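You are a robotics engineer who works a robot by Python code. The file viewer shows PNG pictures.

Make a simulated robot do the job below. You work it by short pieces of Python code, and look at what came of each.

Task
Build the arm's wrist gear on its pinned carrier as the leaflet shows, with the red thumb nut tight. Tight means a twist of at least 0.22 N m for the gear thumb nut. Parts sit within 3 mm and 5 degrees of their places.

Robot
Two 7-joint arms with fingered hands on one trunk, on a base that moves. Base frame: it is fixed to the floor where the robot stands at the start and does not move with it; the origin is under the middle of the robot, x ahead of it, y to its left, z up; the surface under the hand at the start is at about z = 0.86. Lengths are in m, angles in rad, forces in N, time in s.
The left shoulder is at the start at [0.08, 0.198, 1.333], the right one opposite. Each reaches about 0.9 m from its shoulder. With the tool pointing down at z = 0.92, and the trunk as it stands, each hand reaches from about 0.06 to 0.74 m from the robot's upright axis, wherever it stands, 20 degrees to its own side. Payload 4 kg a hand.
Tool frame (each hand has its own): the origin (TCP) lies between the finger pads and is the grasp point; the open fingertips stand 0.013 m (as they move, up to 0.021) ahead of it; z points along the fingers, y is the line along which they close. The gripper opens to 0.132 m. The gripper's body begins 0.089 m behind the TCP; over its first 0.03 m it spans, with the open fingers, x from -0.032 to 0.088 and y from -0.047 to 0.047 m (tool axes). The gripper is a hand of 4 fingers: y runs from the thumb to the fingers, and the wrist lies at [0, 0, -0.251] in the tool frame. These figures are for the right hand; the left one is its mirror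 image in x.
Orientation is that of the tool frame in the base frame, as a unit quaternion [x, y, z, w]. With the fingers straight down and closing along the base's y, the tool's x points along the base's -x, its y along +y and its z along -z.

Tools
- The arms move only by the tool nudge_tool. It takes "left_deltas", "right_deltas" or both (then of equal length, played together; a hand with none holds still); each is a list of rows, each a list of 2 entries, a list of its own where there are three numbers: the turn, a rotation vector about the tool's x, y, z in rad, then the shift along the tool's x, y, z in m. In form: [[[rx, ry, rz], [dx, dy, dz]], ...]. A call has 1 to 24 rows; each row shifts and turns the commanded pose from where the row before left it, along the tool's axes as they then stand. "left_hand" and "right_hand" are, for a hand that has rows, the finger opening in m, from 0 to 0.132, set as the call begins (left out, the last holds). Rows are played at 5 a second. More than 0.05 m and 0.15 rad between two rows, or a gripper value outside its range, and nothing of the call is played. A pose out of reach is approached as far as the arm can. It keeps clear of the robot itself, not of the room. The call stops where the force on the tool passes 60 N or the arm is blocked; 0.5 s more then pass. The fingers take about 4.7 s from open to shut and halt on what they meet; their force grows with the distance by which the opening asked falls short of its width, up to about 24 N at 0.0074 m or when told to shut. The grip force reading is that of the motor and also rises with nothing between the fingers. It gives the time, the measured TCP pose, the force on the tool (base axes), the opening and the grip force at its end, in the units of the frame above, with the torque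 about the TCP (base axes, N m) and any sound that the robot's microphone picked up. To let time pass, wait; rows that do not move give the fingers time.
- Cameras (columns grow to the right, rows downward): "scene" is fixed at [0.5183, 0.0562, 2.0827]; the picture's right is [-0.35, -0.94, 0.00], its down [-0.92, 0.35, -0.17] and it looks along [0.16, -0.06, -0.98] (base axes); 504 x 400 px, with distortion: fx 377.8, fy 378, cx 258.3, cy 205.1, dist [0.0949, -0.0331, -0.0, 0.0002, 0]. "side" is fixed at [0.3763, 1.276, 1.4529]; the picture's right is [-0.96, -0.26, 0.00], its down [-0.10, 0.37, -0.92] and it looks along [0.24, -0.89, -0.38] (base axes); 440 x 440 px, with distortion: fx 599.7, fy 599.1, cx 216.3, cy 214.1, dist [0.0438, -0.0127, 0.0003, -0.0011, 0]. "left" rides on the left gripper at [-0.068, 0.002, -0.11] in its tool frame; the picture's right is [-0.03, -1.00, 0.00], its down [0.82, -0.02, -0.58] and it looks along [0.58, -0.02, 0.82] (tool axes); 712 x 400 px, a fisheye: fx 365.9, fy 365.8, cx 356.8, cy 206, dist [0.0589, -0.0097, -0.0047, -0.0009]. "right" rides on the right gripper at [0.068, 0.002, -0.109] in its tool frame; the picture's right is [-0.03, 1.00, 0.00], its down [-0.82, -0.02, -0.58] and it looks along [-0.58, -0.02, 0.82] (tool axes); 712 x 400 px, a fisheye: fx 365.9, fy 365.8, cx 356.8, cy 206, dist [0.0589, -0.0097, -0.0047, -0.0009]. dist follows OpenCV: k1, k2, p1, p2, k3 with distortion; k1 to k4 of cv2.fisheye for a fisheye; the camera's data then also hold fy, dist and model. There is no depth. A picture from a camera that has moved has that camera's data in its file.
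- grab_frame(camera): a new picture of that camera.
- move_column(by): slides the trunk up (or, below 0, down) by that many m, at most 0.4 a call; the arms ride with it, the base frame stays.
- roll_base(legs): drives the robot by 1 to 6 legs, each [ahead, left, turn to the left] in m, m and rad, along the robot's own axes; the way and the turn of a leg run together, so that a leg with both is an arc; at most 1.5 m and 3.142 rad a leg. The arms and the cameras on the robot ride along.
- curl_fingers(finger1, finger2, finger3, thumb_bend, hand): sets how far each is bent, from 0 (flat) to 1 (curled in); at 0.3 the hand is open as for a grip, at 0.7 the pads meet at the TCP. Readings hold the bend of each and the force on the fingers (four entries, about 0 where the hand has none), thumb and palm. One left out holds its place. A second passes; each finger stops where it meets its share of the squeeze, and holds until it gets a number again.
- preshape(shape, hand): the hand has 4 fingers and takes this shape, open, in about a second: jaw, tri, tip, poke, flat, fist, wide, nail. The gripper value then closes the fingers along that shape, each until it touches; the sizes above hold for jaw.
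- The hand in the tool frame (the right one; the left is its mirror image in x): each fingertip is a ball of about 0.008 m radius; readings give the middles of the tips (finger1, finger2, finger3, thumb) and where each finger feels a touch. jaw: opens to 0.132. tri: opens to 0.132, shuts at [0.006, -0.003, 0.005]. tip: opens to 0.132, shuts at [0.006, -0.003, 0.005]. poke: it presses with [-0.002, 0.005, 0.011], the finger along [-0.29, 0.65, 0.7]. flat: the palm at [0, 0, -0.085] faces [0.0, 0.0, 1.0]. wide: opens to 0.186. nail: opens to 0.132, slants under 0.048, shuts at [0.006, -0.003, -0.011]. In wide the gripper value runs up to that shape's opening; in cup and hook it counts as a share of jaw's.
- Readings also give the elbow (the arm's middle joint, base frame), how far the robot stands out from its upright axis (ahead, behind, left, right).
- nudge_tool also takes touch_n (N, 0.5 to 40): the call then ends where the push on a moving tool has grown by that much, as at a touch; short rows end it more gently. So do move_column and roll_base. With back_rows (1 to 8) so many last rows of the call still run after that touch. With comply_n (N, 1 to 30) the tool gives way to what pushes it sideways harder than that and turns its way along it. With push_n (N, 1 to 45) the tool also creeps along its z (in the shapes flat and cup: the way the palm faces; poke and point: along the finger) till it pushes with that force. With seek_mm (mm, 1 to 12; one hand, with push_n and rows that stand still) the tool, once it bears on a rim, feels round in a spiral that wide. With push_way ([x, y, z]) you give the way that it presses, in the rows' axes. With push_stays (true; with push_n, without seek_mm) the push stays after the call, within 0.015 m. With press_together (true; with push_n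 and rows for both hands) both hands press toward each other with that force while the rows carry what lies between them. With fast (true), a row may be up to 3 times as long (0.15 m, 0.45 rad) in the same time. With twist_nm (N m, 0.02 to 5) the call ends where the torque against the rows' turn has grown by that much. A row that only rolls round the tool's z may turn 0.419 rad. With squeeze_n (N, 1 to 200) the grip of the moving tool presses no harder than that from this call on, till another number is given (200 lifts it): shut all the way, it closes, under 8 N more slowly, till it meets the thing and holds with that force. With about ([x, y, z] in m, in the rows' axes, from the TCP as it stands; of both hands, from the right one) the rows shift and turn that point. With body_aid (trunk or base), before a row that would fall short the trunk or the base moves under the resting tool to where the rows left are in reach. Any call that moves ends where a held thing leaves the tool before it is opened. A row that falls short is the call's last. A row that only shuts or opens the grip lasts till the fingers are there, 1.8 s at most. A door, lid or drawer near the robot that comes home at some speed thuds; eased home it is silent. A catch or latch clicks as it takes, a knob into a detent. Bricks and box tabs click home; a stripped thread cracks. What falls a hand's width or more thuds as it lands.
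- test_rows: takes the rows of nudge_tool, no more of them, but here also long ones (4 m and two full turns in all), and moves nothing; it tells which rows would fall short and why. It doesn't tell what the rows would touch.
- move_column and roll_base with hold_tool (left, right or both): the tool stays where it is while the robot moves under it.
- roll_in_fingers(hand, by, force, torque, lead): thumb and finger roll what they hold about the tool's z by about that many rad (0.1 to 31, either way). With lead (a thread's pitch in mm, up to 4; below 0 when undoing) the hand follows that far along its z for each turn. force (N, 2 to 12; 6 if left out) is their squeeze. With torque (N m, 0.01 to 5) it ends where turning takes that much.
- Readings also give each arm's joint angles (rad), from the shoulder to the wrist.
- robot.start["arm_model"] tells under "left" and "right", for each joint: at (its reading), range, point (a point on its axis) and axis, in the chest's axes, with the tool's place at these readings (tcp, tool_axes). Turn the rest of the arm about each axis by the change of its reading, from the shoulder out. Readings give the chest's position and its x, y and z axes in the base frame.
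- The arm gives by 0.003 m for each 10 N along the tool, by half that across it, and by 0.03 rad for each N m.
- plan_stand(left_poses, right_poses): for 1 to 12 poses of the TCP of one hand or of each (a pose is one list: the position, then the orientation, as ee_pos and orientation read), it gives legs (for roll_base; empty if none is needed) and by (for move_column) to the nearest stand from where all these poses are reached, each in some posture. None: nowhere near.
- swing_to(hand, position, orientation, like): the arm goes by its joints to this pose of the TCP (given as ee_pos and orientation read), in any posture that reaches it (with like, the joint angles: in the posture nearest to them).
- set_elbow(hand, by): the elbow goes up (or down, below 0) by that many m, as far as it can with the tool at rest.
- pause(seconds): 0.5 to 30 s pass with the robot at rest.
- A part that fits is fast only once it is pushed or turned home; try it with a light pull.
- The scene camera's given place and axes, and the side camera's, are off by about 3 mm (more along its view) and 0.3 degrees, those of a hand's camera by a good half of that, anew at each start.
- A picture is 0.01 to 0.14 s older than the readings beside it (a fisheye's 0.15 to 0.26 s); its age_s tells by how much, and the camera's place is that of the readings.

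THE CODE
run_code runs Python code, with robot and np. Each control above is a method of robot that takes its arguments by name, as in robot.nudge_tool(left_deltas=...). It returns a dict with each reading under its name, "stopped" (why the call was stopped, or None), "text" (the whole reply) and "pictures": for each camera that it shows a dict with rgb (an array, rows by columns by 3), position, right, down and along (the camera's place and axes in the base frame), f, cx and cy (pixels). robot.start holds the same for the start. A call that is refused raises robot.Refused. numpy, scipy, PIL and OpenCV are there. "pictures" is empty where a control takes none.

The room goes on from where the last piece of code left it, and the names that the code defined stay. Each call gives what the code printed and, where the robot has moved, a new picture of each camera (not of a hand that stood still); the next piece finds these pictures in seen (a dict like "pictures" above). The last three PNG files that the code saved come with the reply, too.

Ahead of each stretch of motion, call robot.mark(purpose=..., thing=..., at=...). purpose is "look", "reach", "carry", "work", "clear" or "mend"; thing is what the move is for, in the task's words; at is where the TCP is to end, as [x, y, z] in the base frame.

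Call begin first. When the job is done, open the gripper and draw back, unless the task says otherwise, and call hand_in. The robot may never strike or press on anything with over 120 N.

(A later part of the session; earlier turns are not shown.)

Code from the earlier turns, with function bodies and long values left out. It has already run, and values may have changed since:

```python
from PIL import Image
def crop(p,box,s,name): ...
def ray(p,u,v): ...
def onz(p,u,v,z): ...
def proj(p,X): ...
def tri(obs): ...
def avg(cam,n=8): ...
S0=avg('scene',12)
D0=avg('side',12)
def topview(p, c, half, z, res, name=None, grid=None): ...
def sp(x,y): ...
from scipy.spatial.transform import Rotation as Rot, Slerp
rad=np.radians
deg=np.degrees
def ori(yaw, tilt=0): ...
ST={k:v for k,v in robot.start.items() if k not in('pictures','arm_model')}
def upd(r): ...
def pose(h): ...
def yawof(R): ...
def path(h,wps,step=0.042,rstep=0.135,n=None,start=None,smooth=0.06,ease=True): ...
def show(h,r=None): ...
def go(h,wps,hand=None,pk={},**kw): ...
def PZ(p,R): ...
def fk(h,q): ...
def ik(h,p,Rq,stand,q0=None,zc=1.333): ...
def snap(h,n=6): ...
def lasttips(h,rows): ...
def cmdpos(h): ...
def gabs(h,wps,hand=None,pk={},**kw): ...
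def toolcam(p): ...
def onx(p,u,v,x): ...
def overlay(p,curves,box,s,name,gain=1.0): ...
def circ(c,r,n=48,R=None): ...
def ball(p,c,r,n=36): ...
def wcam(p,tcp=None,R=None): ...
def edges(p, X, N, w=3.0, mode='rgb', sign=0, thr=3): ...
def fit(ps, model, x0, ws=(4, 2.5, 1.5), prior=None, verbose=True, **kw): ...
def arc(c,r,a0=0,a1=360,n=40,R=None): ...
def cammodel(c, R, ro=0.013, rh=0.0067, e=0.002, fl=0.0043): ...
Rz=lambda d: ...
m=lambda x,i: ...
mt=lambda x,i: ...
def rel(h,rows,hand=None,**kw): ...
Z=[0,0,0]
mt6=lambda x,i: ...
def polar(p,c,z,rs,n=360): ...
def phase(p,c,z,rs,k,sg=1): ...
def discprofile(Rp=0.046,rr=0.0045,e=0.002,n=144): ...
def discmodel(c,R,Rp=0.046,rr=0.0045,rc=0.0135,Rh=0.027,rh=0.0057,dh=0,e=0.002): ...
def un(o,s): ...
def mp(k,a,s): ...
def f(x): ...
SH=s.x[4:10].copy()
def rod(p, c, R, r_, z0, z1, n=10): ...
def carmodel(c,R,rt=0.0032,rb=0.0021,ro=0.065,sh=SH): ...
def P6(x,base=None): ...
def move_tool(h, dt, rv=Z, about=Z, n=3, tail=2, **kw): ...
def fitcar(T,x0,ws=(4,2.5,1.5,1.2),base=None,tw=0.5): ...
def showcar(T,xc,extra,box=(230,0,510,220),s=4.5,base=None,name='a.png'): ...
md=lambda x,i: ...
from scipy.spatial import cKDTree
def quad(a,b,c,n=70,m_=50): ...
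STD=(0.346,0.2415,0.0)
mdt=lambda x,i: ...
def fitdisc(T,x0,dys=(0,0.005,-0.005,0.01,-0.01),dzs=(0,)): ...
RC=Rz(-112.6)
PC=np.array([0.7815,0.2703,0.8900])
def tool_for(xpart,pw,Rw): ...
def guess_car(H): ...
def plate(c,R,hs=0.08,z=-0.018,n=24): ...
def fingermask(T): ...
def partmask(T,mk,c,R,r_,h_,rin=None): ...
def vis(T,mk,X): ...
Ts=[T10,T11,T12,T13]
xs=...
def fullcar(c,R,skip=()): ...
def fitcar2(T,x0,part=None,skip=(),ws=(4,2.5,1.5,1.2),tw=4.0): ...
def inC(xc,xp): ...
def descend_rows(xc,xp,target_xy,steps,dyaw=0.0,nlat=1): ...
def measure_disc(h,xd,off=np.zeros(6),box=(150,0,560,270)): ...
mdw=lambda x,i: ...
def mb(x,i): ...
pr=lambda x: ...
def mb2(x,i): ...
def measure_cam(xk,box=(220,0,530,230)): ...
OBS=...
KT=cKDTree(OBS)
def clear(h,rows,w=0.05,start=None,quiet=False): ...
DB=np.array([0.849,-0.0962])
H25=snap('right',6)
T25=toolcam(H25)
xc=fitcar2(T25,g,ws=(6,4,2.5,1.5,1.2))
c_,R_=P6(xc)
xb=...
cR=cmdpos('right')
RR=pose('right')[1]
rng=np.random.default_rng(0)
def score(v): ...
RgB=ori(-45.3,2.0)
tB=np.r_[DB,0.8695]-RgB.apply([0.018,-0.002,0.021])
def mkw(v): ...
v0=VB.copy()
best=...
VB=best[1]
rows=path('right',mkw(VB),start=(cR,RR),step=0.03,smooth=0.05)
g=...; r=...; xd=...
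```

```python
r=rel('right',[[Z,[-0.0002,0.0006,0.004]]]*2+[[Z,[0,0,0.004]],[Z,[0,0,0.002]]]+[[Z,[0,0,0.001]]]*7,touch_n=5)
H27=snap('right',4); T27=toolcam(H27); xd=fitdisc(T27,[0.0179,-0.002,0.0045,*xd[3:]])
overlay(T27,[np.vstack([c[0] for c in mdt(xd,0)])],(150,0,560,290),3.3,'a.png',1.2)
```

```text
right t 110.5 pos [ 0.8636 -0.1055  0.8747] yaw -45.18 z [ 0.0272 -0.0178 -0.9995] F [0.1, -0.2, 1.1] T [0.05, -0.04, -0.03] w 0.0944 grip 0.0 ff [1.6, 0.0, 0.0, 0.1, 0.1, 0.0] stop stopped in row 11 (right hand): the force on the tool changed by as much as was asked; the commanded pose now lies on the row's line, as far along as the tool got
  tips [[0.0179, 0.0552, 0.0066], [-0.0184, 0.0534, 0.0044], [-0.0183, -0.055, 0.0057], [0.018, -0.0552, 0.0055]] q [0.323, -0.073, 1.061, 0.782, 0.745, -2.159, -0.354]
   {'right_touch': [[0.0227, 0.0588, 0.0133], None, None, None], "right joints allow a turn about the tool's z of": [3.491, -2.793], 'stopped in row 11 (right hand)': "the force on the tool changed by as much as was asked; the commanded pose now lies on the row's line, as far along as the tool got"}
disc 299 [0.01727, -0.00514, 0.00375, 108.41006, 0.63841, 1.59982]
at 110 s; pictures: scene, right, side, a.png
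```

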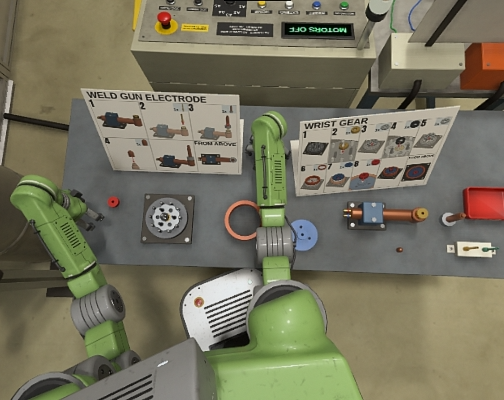

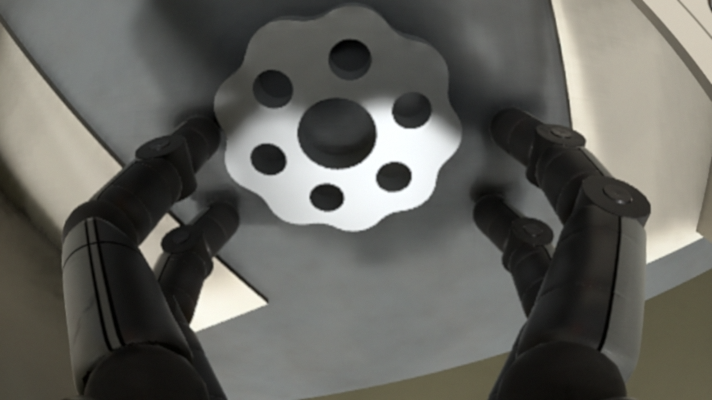

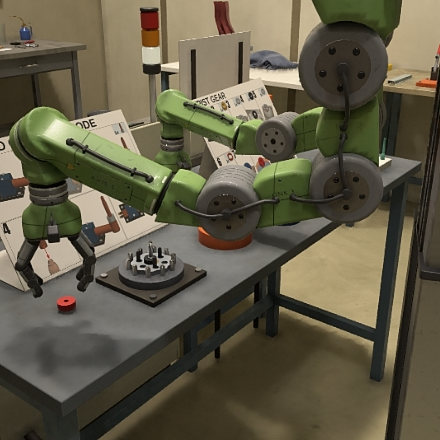

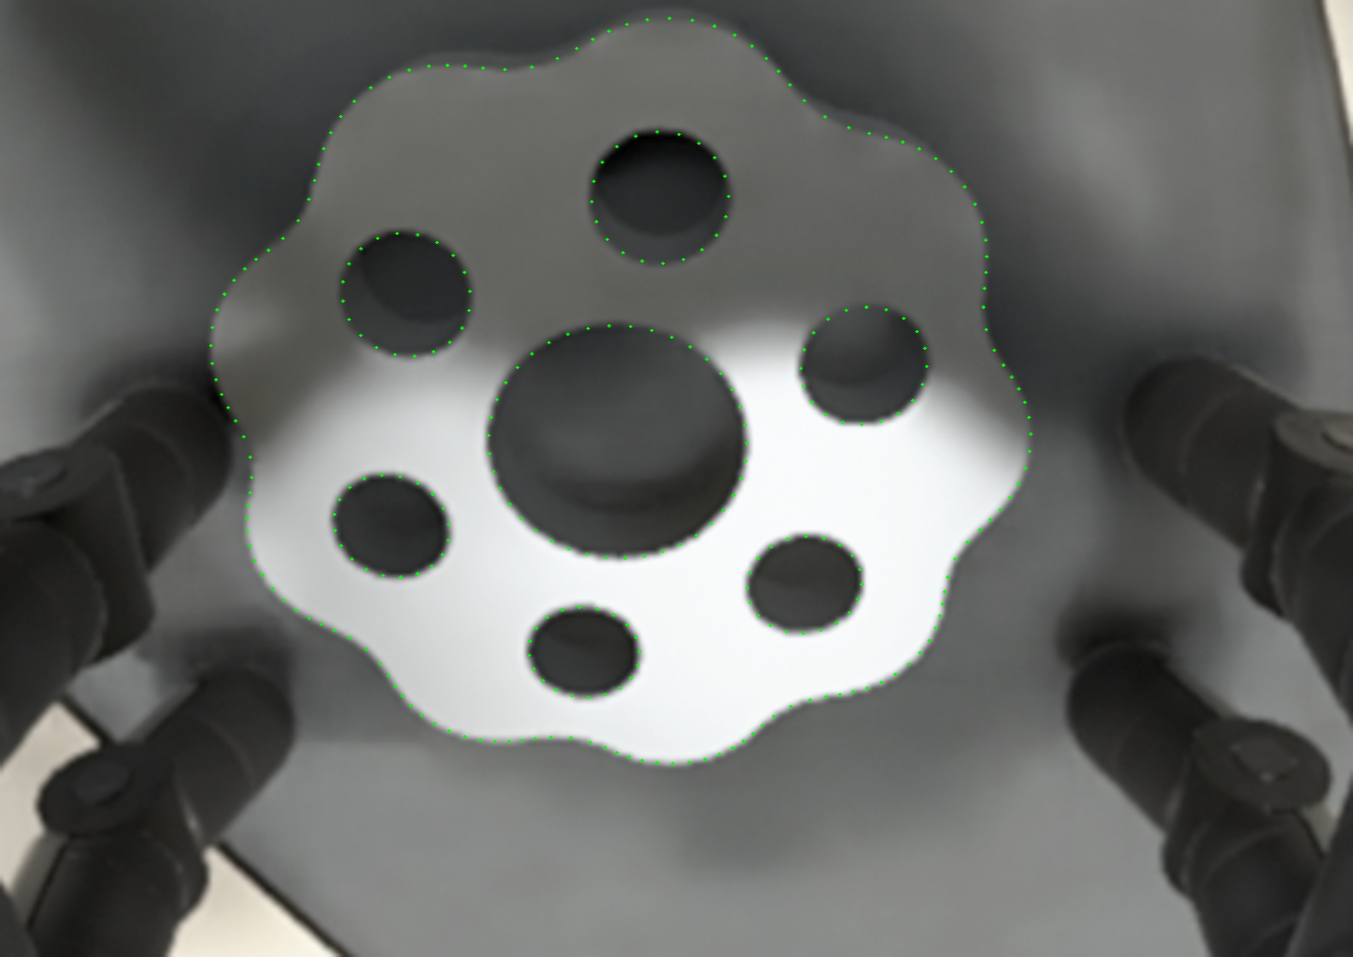

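```python
r=upd(robot.curl_fingers(finger1=0.75,thumb_bend=0.75,hand='right')); show('right',r); print(ST['right_bend'])
r=upd(robot.pause(seconds=0.5)); show('right',r)
H28=snap('right',4); T28=toolcam(H28); tp_=np.array(ST['right_fingertips'])
xd=fitdisc(T28,[0.0175,(tp_[0,1]+tp_[3,1])/2-0.002,0.005,*xd[3:]])
overlay(T28,[np.vstack([c[0] for c in mdt(xd,0)])],(150,0,560,290),3.3,'a.png',1.2)
```

```text
right t 111.7 pos [ 0.8642 -0.1074  0.8764] yaw -45.17 z [ 0.0189 -0.0274 -0.9994] F [-1.1, 0.0, 3.8] T [-0.09, 0.21, 0.04] w 0.0769 grip 10.4 ff [8.1, 0.1, 0.1, 0.1, 13.0, 0.1] stop None
  tips [[0.0182, 0.0532, 0.0057], [-0.0184, 0.0534, 0.0044], [-0.0183, -0.055, 0.0057], [0.0179, -0.0386, 0.0074]] q [0.319, -0.066, 1.061, 0.777, 0.737, -2.168, -0.347]
   {'left_mean force': [-0.03, -0.12, 0.03], 'right_mean force': [-0.49, -0.9, 3.89], 'right_touch': [[0.0175, 0.047, 0.0062], None, None, [0.0192, -0.0364, 0.0103]]}
[0.43, 0.42, 0.41, 0.45]
right t 112.2 pos [ 0.8631 -0.1066  0.8759] yaw -45.02 z [ 0.019  -0.0273 -0.9994] F [-0.9, -1.0, 4.8] T [-0.08, 0.2, 0.0] w 0.0768 grip 11.1 ff [8.6, 0.0, 0.1, 0.1, 13.3, 0.1] stop None
  tips [[0.0183, 0.0524, 0.0062], [-0.0184, 0.0534, 0.0044], [-0.0183, -0.055, 0.0057], [0.0183, -0.0405, 0.0078]] q [0.318, -0.065, 1.061, 0.775, 0.737, -2.169, -0.346]
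   {'left_mean force': [0.38, 0.08, 0.09], 'right_mean force': [-1.0, -0.76, 4.63], 'right_touch': [[0.0185, 0.0463, 0.0068], None, None, [0.0202, -0.0371, 0.01]]}
disc 286 [0.01707, 0.00457, 0.00536, 107.90848, -0.23399, 1.71915]
at 112 s; pictures: scene, right, side, a.png
```

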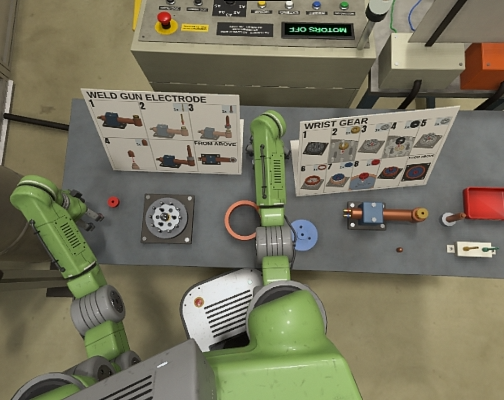

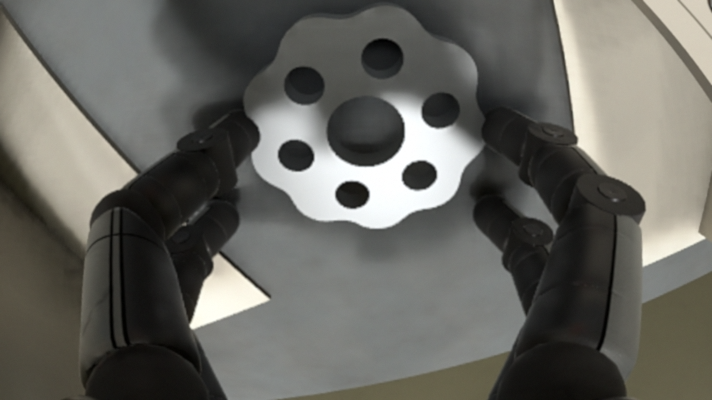

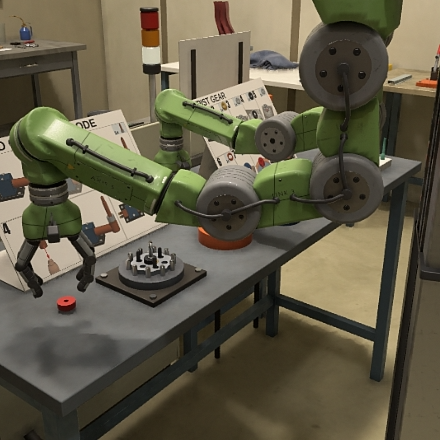

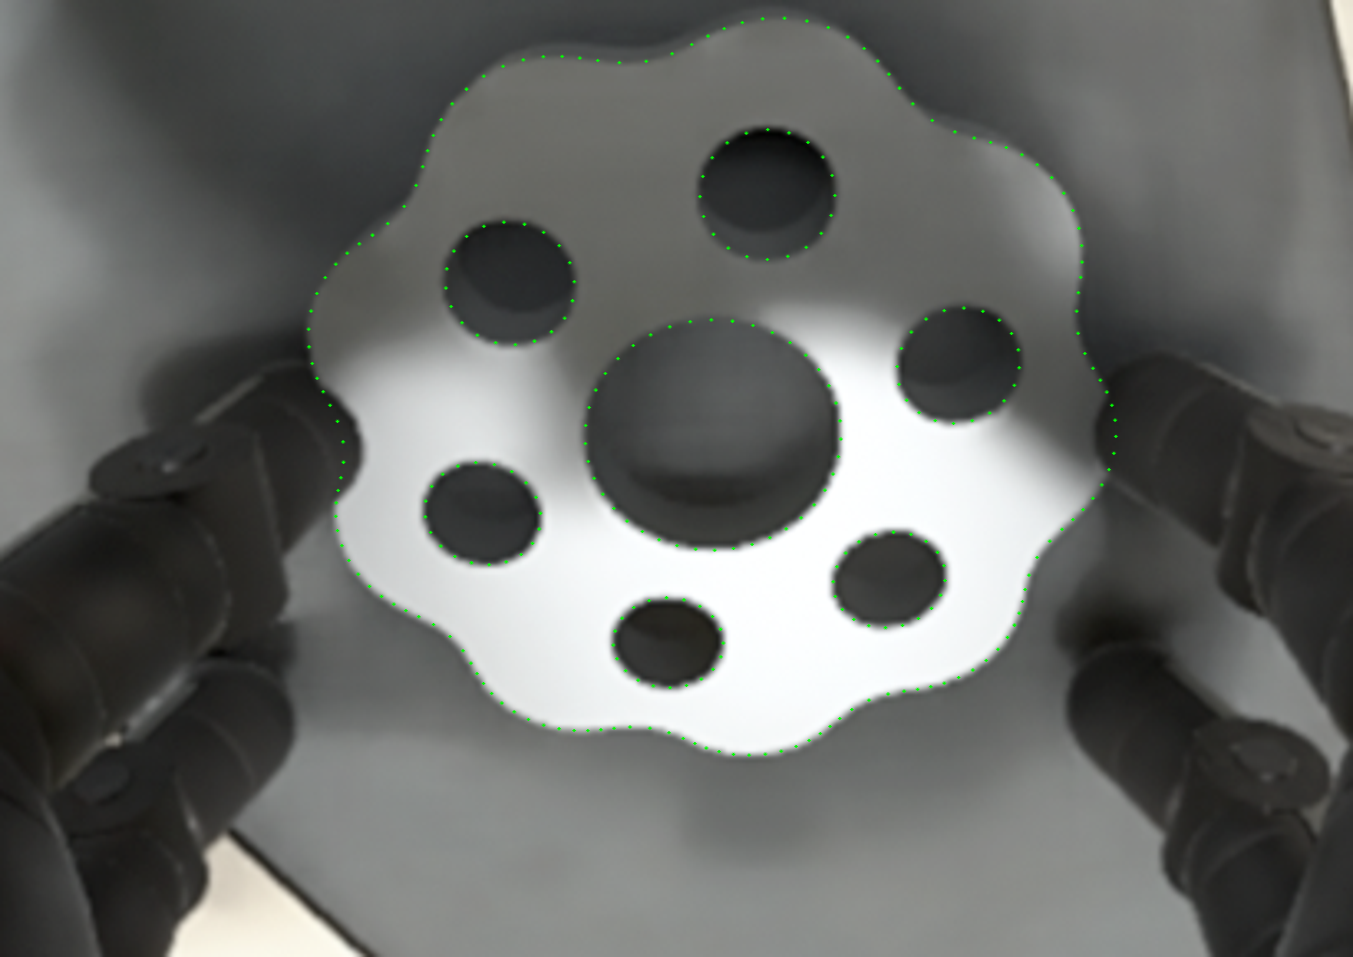

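```python
robot.mark(purpose='carry',thing='second lobed disc',at=[0.792,0.258,0.915])
r=rel('right',[[Z,[0,0,-0.0015]],[Z,[0,0,-0.0025]],[Z,[0,0,-0.005]],[Z,[0,0,-0.004]],[Z,Z],[Z,Z]])
H29=snap('right',4); T29=toolcam(H29); xd=fitdisc(T29,xd,dzs=(0,0.011))
RC2=RC*Rz(180)
tp,Rt=tool_for(xd,PC+RC.apply([-0.0019,0.0002,0.0542+0.009+0.009]),RC2)
cR=cmdpos('right'); RR=pose('right')[1]; w_=mkw(VB)
rows=path('right',[w_[2],w_[1],([0.748,0.058,0.972],ori(-36,2)),(tp,Rt)],start=(cR,RR),step=0.026,smooth=0.05)
print(tp,yawof(Rt),len(rows)); clear('right',rows,0.094,(cR,RR)); print(robot.test_rows(right_deltas=rows+[[Z,[0,0,0.054]]])['text'])
for k,t in enumerate(ST['right_fingertips']):
    q=RC.inv().apply(tp+Rt.apply(t)-PC); print(k,q,min(np.linalg.norm(q[:2]-np.array(mp('rb',36*j,SH))[:2]) for j in range(10)))
```

```text
right t 113.5 pos [ 0.8652 -0.1051  0.8856] yaw -45.07 z [ 0.0234 -0.0271 -0.9994] F [-0.5, 0.5, -2.8] T [-0.02, -0.01, -0.02] w 0.0762 grip 9.7 ff [9.3, 0.0, 0.1, 0.0, 9.4, 0.0] stop None
  tips [[0.0183, 0.0524, 0.0062], [-0.0184, 0.0534, 0.0044], [-0.0183, -0.055, 0.0057], [0.0182, -0.0392, 0.0082]] q [0.318, -0.082, 1.098, 0.778, 0.757, -2.197, -0.326]
   {'left_mean force': [0.05, 0.01, -0.58], 'right_mean force': [-0.27, -0.01, -2.89], 'right_touch': [[0.0183, 0.0472, 0.0062], None, None, [0.0173, -0.0342, 0.0079]], "right joints allow a turn about the tool's z of": [3.491, -2.793]}
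disc 285 [0.01703, 0.00518, 0.00619, 107.92508, -0.41154, 3.09786]
[0.7918 0.2572 0.9693] -40.513940588031 19
23fi 22fi 22fi 22fi 27fi 35fi 50fi 67fi 83fi 98fi 106fi 110fi 114fi 117fi 120fi 123fi 127fi 130fi 131fi
every row is in reach
right fingertips at the last pose, as now bent (base frame): [[0.815, 0.306, 0.909], [0.844, 0.284, 0.912], [0.773, 0.202, 0.912], [0.756, 0.237, 0.907]]
0 [-0.0472  0.0135  0.0718] 0.013593598724318897
1 [-0.0369  0.0486  0.0756] 0.021607716264610822
2 [0.0662 0.0152 0.075 ] 0.025309640500260848
3 [ 0.04   -0.0145  0.0704] 0.012855173663249139
at 114 s; pictures: scene, right, side
```

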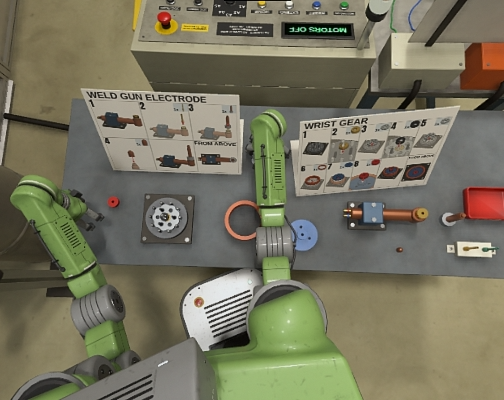

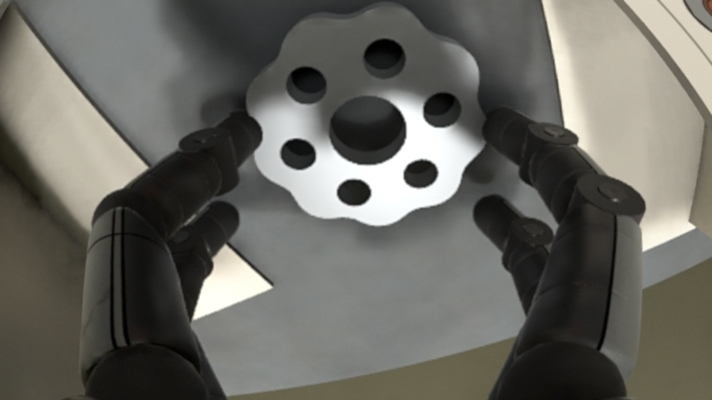

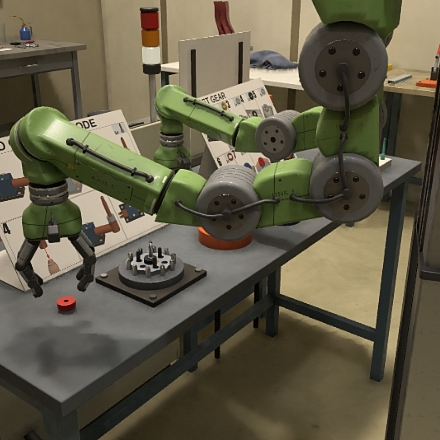

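```python
r=rel('right',rows+[[Z,Z]]*2)
H30,T30,xd,xc=measure_disc('right',xd)
def tiltC(xc,xp,yaw0):
    c_,R_=P6(xc); d_,Rd=P6(xp); return deg((R_.inv()*Rd*Rz(-yaw0)).as_rotvec())
print(tiltC(xc,xd,180))
```

```text
right t 118.8 pos [0.7926 0.2556 0.9708] yaw -40.60 z [ 0.0392 -0.0379 -0.9985] F [0.0, -0.5, -2.9] T [-0.04, -0.01, -0.03] w 0.0762 grip 9.4 ff [9.2, 0.1, 0.0, 0.0, 9.4, 0.1] stop None
  tips [[0.0183, 0.0524, 0.0062], [-0.0184, 0.0534, 0.0044], [-0.0183, -0.055, 0.0057], [0.0182, -0.0392, 0.0082]] q [-0.559, -0.3, 1.566, 0.656, 0.894, -2.456, 0.63]
   {'left_mean force': [0.16, -0.14, -0.17], 'right_mean force': [-0.29, 0.11, -2.84], 'right_touch': [[0.018, 0.0471, 0.0059], None, None, [0.0176, -0.0334, 0.0081]], "right joints allow a turn about the tool's z of": [2.443, -3.84]}
disc 262 [0.01698, 0.0053, 0.00629, 107.89246, -0.28689, 3.52237]
fit n 70 med 0.25 inl 0.79 [0.02209, 0.0018, 0.07934, -72.2722, 0.05415, 3.38988]
disc in carrier (array([-0.003 ,  0.0018,  0.0732]), array([  -0.5728,   -0.0344, -179.8243])) off [-0.0003 -0.0024 -0.0003 -0.2747  0.2423  0.2669]
[-0.0219  0.365   0.1748]
at 119 s; pictures: scene, right, side, a.png
```

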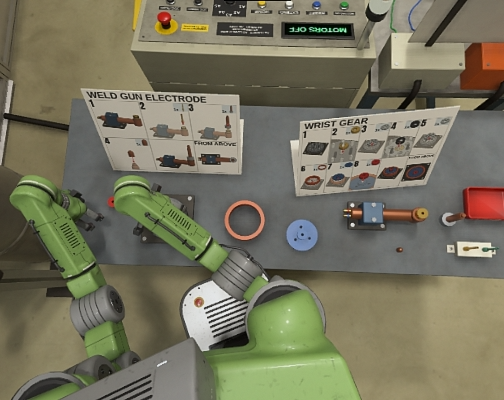

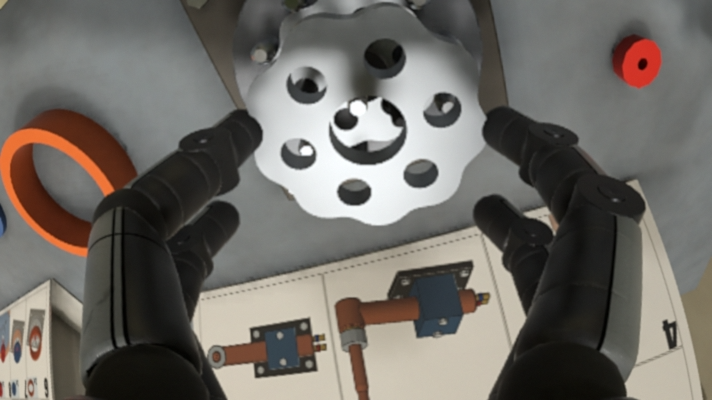

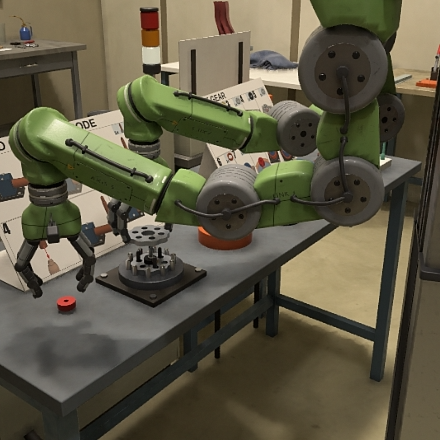

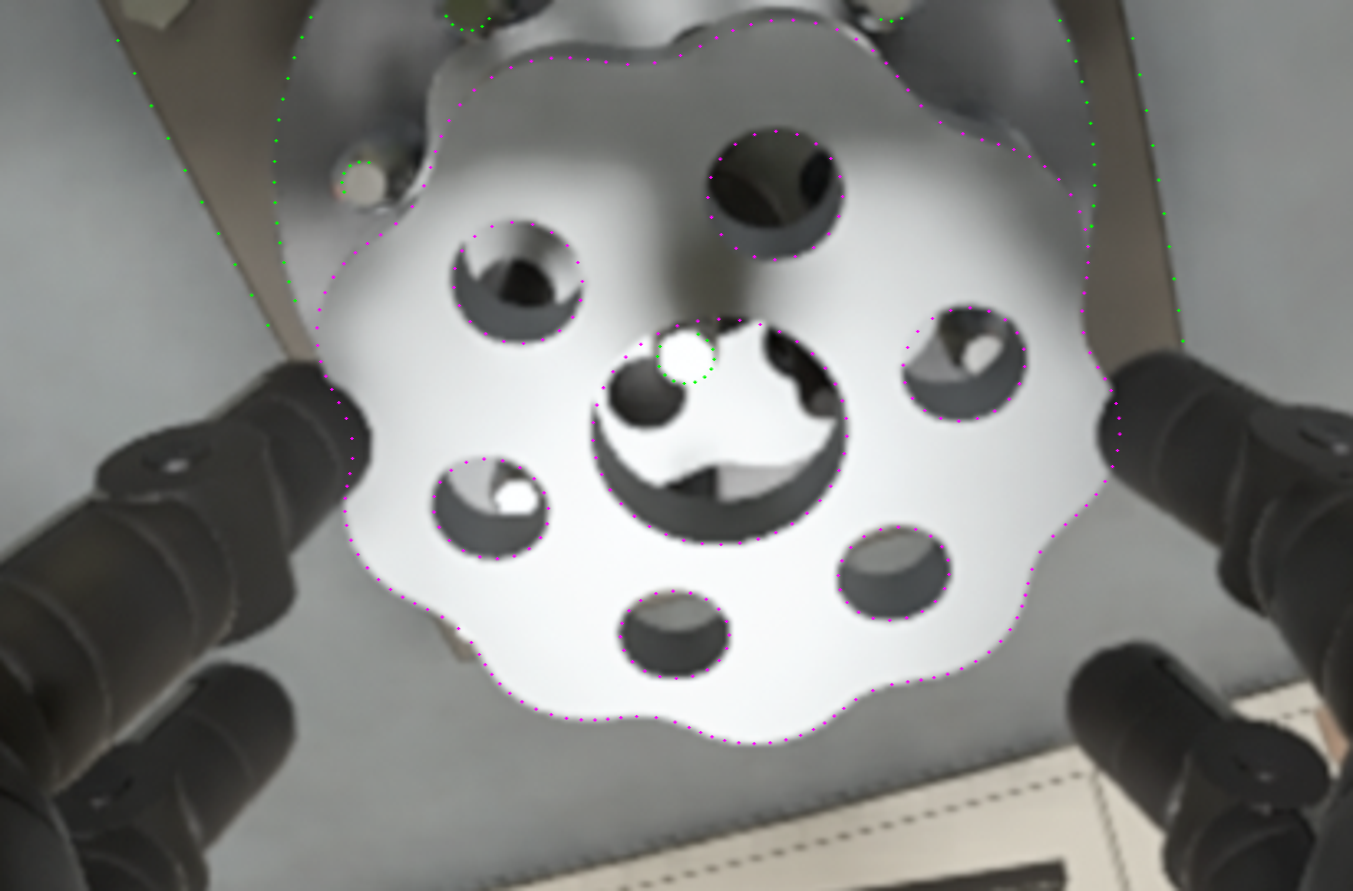

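```python
r=rel('right',descend_rows(xc,xd,[-0.002,0.0004],[0.005]*5+[0.004]+[0.002]*5+[0,0],nlat=2),touch_n=3)
H31,T31,xd,xc=measure_disc('right',xd); print(tiltC(xc,xd,180))
```

```text
right t 121.7 pos [0.7919 0.2565 0.9307] yaw -40.60 z [ 0.0392 -0.0379 -0.9985] F [0.3, 0.1, -3.7] T [-0.06, 0.0, 0.0] w 0.0762 grip 9.0 ff [9.1, 0.0, 0.0, 0.0, 9.4, 0.0] stop None
  tips [[0.0183, 0.0524, 0.0062], [-0.0184, 0.0534, 0.0044], [-0.0183, -0.055, 0.0057], [0.0182, -0.0392, 0.0082]] q [-0.56, -0.307, 1.452, 0.712, 0.808, -2.334, 0.55]
   {'left_mean force': [0.15, -0.26, 0.11], 'right_mean force': [0.04, -0.11, -2.85], 'right_touch': [[0.0177, 0.0472, 0.0065], None, None, [0.0178, -0.0339, 0.0082]], "right joints allow a turn about the tool's z of": [2.443, -3.84]}
disc 277 [0.01703, 0.00524, 0.00629, 108.00305, -0.4709, 4.09697]
fit n 101 med 0.22 inl 0.82 [0.01963, 0.00273, 0.03905, -71.96413, -0.02511, 2.86606]
disc in carrier (array([-0.0021,  0.0017,  0.0328]), array([  1.2635,   1.622 , 179.9663])) off [ 0.0006 -0.0011 -0.0007  0.0334  0.1631 -0.2569]
[-1.0327  0.8045 -0.0219]
at 122 s; pictures: scene, right, side, a.png
```

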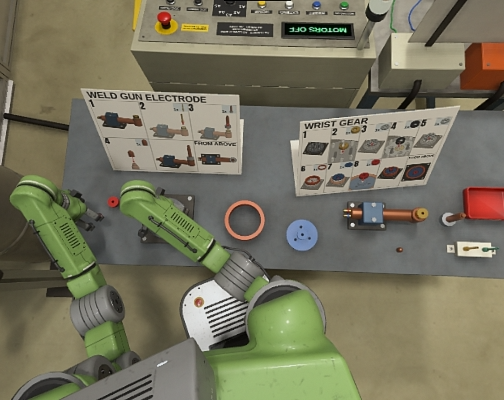

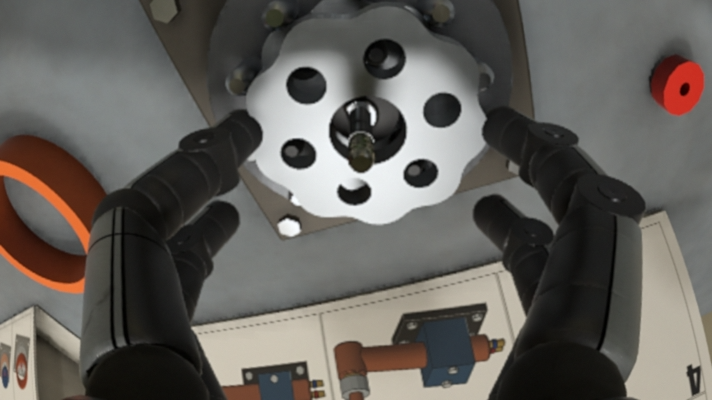

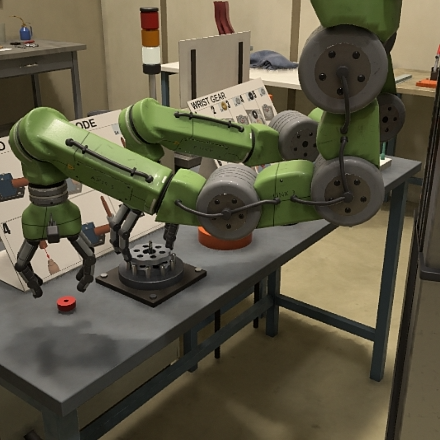

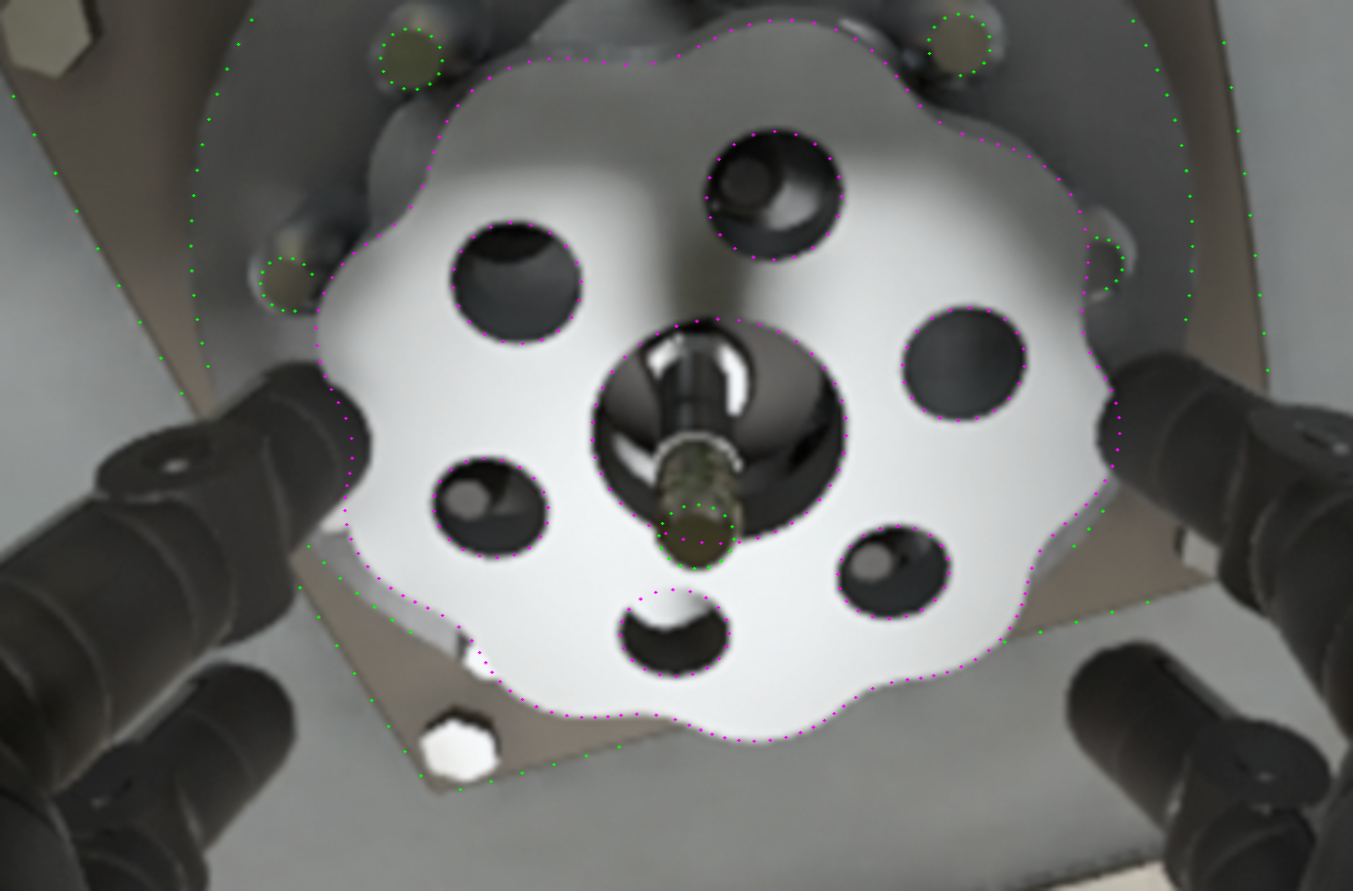

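```python
c_,R_=P6(xc)
r=move_tool('right',R_.apply([0.0002,-0.0014,-0.0022]),[rad(-0.2),rad(0.9),0],xd[:3],n=2,tail=2)
H32,T32,xd,xc=measure_disc('right',xd); print(tiltC(xc,xd,180))
```

```text
right t 122.5 pos [0.7904 0.257  0.9272] yaw -40.49 z [ 0.0282 -0.0275 -0.9992] F [-0.4, -0.3, -2.2] T [-0.05, -0.01, -0.01] w 0.0762 grip 9.4 ff [9.1, 0.0, 0.0, 0.1, 9.4, 0.0] stop None
  tips [[0.0183, 0.0524, 0.0062], [-0.0184, 0.0534, 0.0044], [-0.0183, -0.055, 0.0057], [0.0182, -0.0392, 0.0082]] q [-0.555, -0.312, 1.452, 0.712, 0.819, -2.328, 0.545]
   {'left_mean force': [0.13, 0.13, 0.1], 'right_mean force': [-0.05, 0.1, -2.82], 'right_touch': [[0.0181, 0.0462, 0.0056], None, None, [0.0177, -0.0335, 0.008]], "right joints allow a turn about the tool's z of": [2.443, -3.84]}
disc 271 [0.01702, 0.00525, 0.00627, 107.9836, -0.54434, 3.41093]
fit n 167 med 0.23 inl 0.79 [0.0176, 0.00421, 0.03703, -71.97669, 0.05322, 1.99247]
disc in carrier (array([-0.0011, -0.0001,  0.0308]), array([  1.5808,   1.8287, 179.9551])) off [ 0.0007 -0.0002  0.0005  0.1283  0.1995 -0.2602]
[-1.1644  1.0065 -0.0287]
at 123 s; pictures: scene, side, a.png
```

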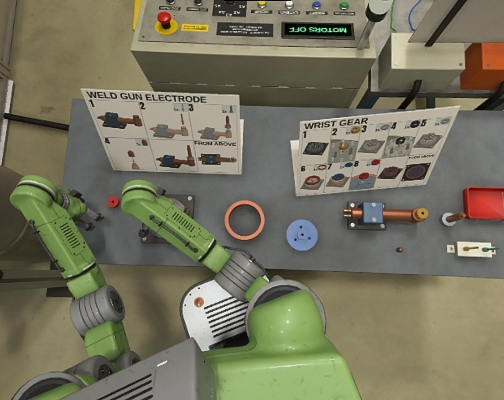

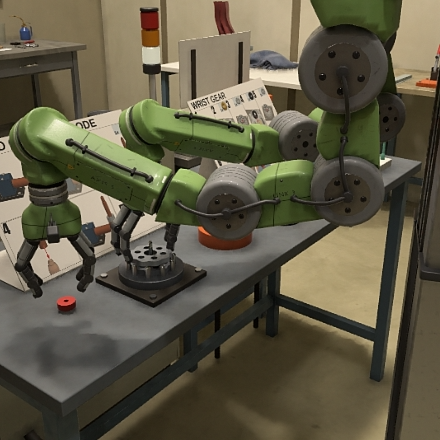

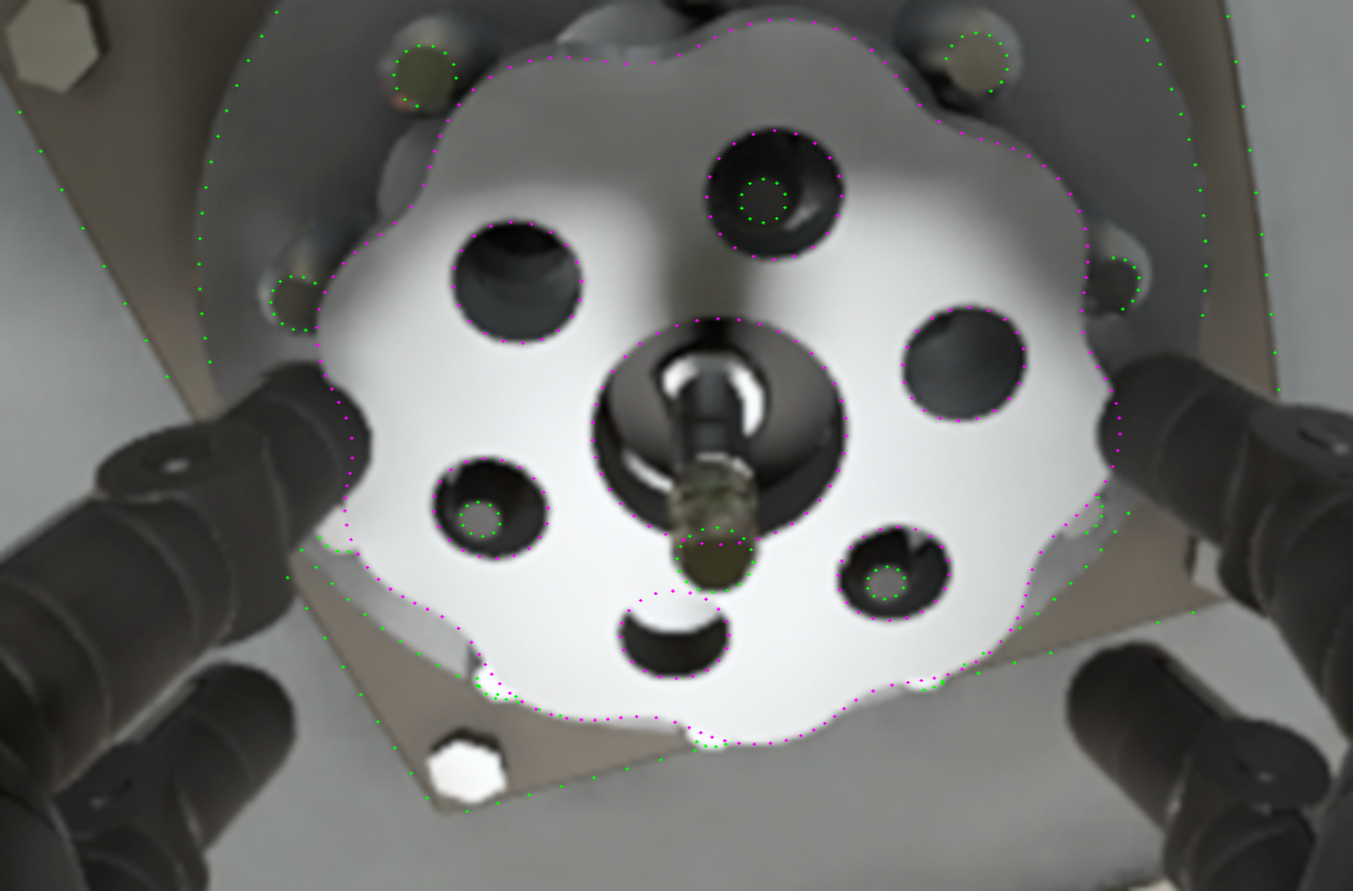

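```python
c_,R_=P6(xc)
r=move_tool('right',R_.apply([-0.0005,0.0002,-0.0013]),[rad(0.45),rad(-1.2),0],xd[:3],n=2,tail=2)
H33,T33,xd,xc=measure_disc('right',xd); tl=tiltC(xc,xd,180); print(tl)
pos=inC(xc,xd)[0]
if np.linalg.norm(pos[:2]-[-0.0019,0.0002])<0.0012:
    r=rel('right',descend_rows(xc,xd,[-0.0019,0.0002],[0.0004,0.0006]+[0.001]*12,nlat=1),touch_n=4.5)
    H34,T34,xd,xc=measure_disc('right',xd,box=(150,0,560,290)); print(tiltC(xc,xd,180))
```

```text
right t 123.4 pos [0.7913 0.2565 0.9271] yaw -40.48 z [ 0.0391 -0.0442 -0.9983] F [-1.0, 0.4, -2.6] T [-0.04, -0.04, 0.02] w 0.0762 grip 9.0 ff [9.2, 0.0, 0.1, 0.0, 9.4, 0.0] stop None
  tips [[0.0183, 0.0524, 0.0062], [-0.0184, 0.0534, 0.0044], [-0.0183, -0.055, 0.0057], [0.0182, -0.0392, 0.0082]] q [-0.565, -0.307, 1.445, 0.71, 0.798, -2.327, 0.548]
   {'left_mean force': [0.15, -0.01, -0.1], 'right_mean force': [0.16, 0.29, -2.62], 'right_touch': [[0.0178, 0.047, 0.0055], None, None, [0.0187, -0.0339, 0.0079]], "right joints allow a turn about the tool's z of": [2.443, -3.84]}
disc 275 [0.01702, 0.00525, 0.00627, 107.99085, -0.48068, 3.4801]
fit n 149 med 0.27 inl 0.80 [0.01751, 0.00341, 0.03612, -72.07947, -0.31935, 3.03897]
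disc in carrier (array([-0.0022, -0.0004,  0.0298]), array([  -0.4544,   -0.5809, -179.9251])) off [-0.001  -0.001   0.0001  0.0255  0.1547 -0.3113]
[-0.3699  0.2894  0.0734]
right t 126.4 pos [0.7919 0.2573 0.9172] yaw -40.48 z [ 0.0391 -0.0442 -0.9983] F [0.2, -0.6, 1.7] T [-0.07, 0.01, 0.02] w 0.0761 grip 9.7 ff [9.4, 0.0, 0.0, 0.0, 10.0, 0.0] stop None
  tips [[0.0183, 0.0524, 0.0062], [-0.0184, 0.0534, 0.0044], [-0.0183, -0.055, 0.0057], [0.0182, -0.0392, 0.0082]] q [-0.565, -0.304, 1.415, 0.719, 0.777, -2.293, 0.527]
   {'right_touch': [[0.0179, 0.0473, 0.0061], None, None, [0.0183, -0.0335, 0.0076]], "right joints allow a turn about the tool's z of": [2.443, -3.84]}
disc 266 [0.01699, 0.00526, 0.00572, 107.91902, -0.28846, 3.29359]
fit n 223 med 0.29 inl 0.80 [0.01777, 0.00338, 0.02546, -72.10467, -0.26521, 3.22119]
disc in carrier (array([-0.002 ,  0.0003,  0.0198]), array([  -0.0697,   -0.097 , -179.9758])) off [-0.0001  0.     -0.0007  0.0003  0.2088 -0.1291]
[-0.0618  0.0444  0.0242]
at 126 s; pictures: scene, right, side, a.png
```

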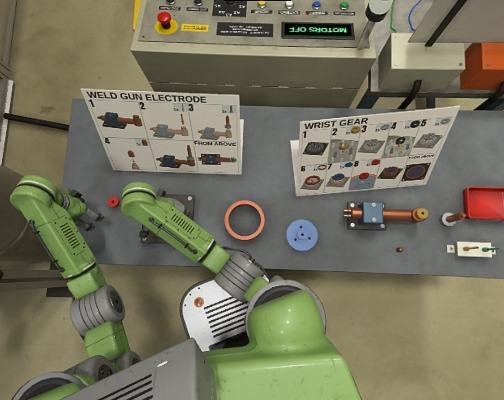

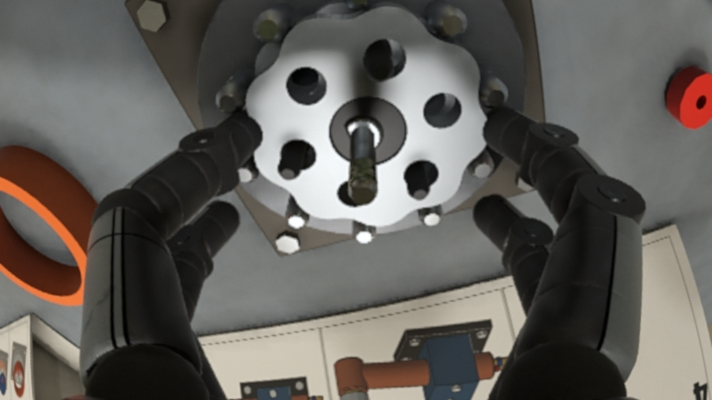

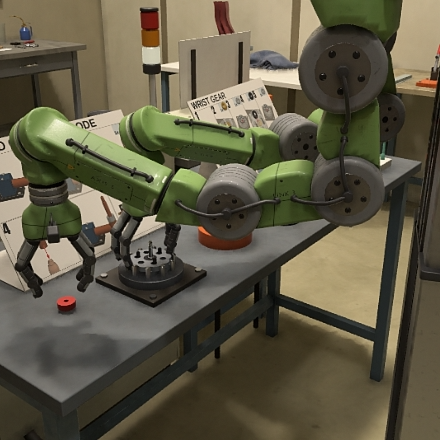

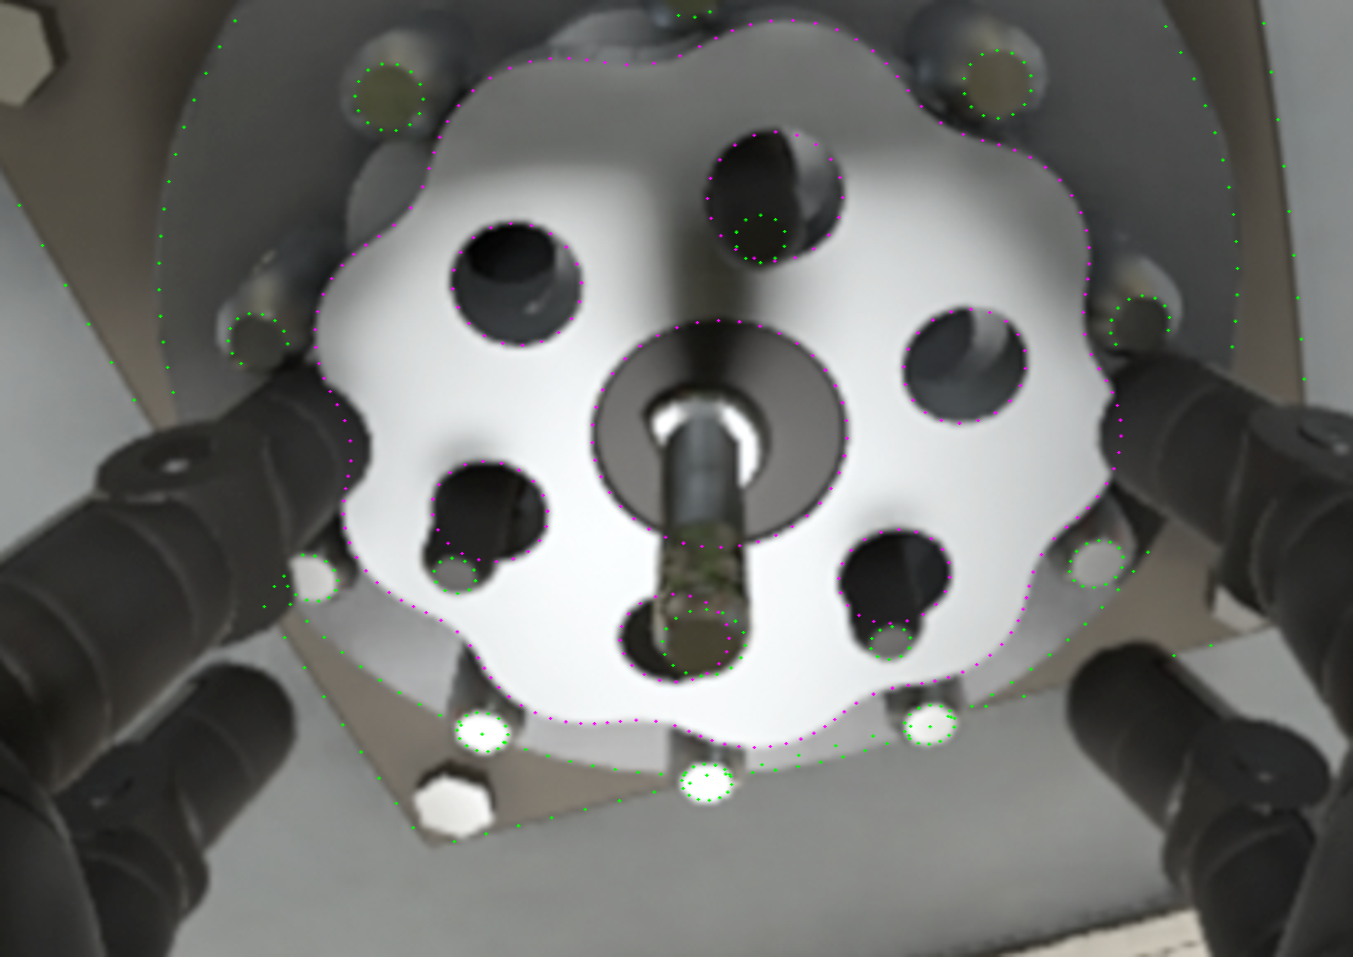

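```python
robot.mark(purpose='clear',thing='second lobed disc',at=[0.79,0.257,0.968])
r=upd(robot.preshape(shape='jaw',hand='right')); show('right',r)
def carcam(T,xc):
    # camera in the base frame, placed by the carrier it sees
    c_,R_=P6(xc); Rt=RC*R_.inv(); return wcam(T,PC-Rt.apply(c_),Rt)
Ws=[carcam(T,x_) for T,x_ in zip(Ts,xs)]
def ringw(x,i):
    return [(*arc([x[0],x[1],x[2]],x[3],n=72),{}),(*arc([x[0],x[1],x[2]],x[4],n=60),{}),(*arc([x[0],x[1],x[5]],x[3],10,125,24),{})]
xr=fit(Ws,ringw,[0.6875,0.041,0.892,0.0635,0.051,0.8605],ws=(4,3,2,1.5))
i1=overlay(Ws[0],[c[0] for c in ringw(xr,0)],(290,260,450,400),5,None)
g=onz(S0,302,234.3,0.868)
def covermodel(c,R,ro=0.05,rh=0.004,rhub=0.016,hh=0.01,rc=0.0045):
    c=np.array(c)
    return [(*arc(c,ro,n=90,R=R),{})]+[(*arc(c+(R*Rz(120*k)).apply([0.026,0,0]),rh,n=16,R=R),{}) for k in range(3)]+[(*arc(c+R.apply([0,0,hh]),rc,n=16,R=R),{}),(*arc(c+R.apply([0,0,hh]),rhub,n=30,R=R),{})]
ph=phase(S0,g,0.868,[0.024,0.026,0.028],3,-1); print(g,ph)
xv=fit([S0],lambda x,i:covermodel([x[0],x[1],0.868],Rz(x[2]),x[3],x[4])[:4],[g[0],g[1],ph[0],0.05,0.004],ws=(1.2,1,1))
i2=overlay(D0,[circ(xr[:3],xr[3]),circ([xv[0],xv[1],0.868],xv[3])],(190,160,330,300),5,None)
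Image.fromarray(np.hstack([i1,i2])).save('a.png')
for ps_ in (-60,-40,-20,0):
    print(ps_,*ik('right',[xr[0],xr[1],0.885],ori(ps_),STD),end=' '); clear('right',[[Z,Z]],0.132,(np.array([xr[0],xr[1],0.9]),ori(ps_)))
```

```text
right t 127.3 pos [0.791  0.2577 0.9148] yaw -40.48 z [ 0.0372 -0.0435 -0.9984] F [0.1, 0.3, 1.0] T [0.0, 0.01, 0.03] w 0.1272 grip 0.0 ff [0.0, 0.0, 0.1, 0.0, 0.0, 0.0] stop None
  tips [[0.0177, 0.0726, 0.0065], [-0.0177, 0.0746, 0.0046], [-0.0187, -0.0737, 0.0044], [0.0187, -0.0728, 0.0063]] q [-0.565, -0.305, 1.41, 0.721, 0.773, -2.286, 0.524]
fit n 487 med 0.10 inl 1.00 [0.68603, 0.04077, 0.89176, 0.06338, 0.05149, 0.86022]
[ 0.579  -0.1166  0.868 ] (np.float64(-15.181483233092493), np.float64(11.134547828761548))
fit n 138 med 0.09 inl 1.00 [0.57898, -0.11484, -15.16097, 0.05014, 0.00381]
-60 3.268878141629243e-07 [ 0.018  -0.7398  1.0042  1.6836  1.021  -2.5451  0.4784] 90fi
-40 2.996620821077521e-07 [ 0.018  -0.7178  0.9703  1.7069  1.0415 -2.5707  0.1499] 109fi
-20 2.9009592214315605e-07 [ 0.0179 -0.6795  0.911   1.7474  1.079  -2.6164 -0.1616] 105fi
0 2.810700897310023e-07 [ 0.0178 -0.6431  0.8541  1.7857  1.117  -2.6614 -0.4725] 103fi
at 127 s; pictures: scene, right, side, a.png
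```

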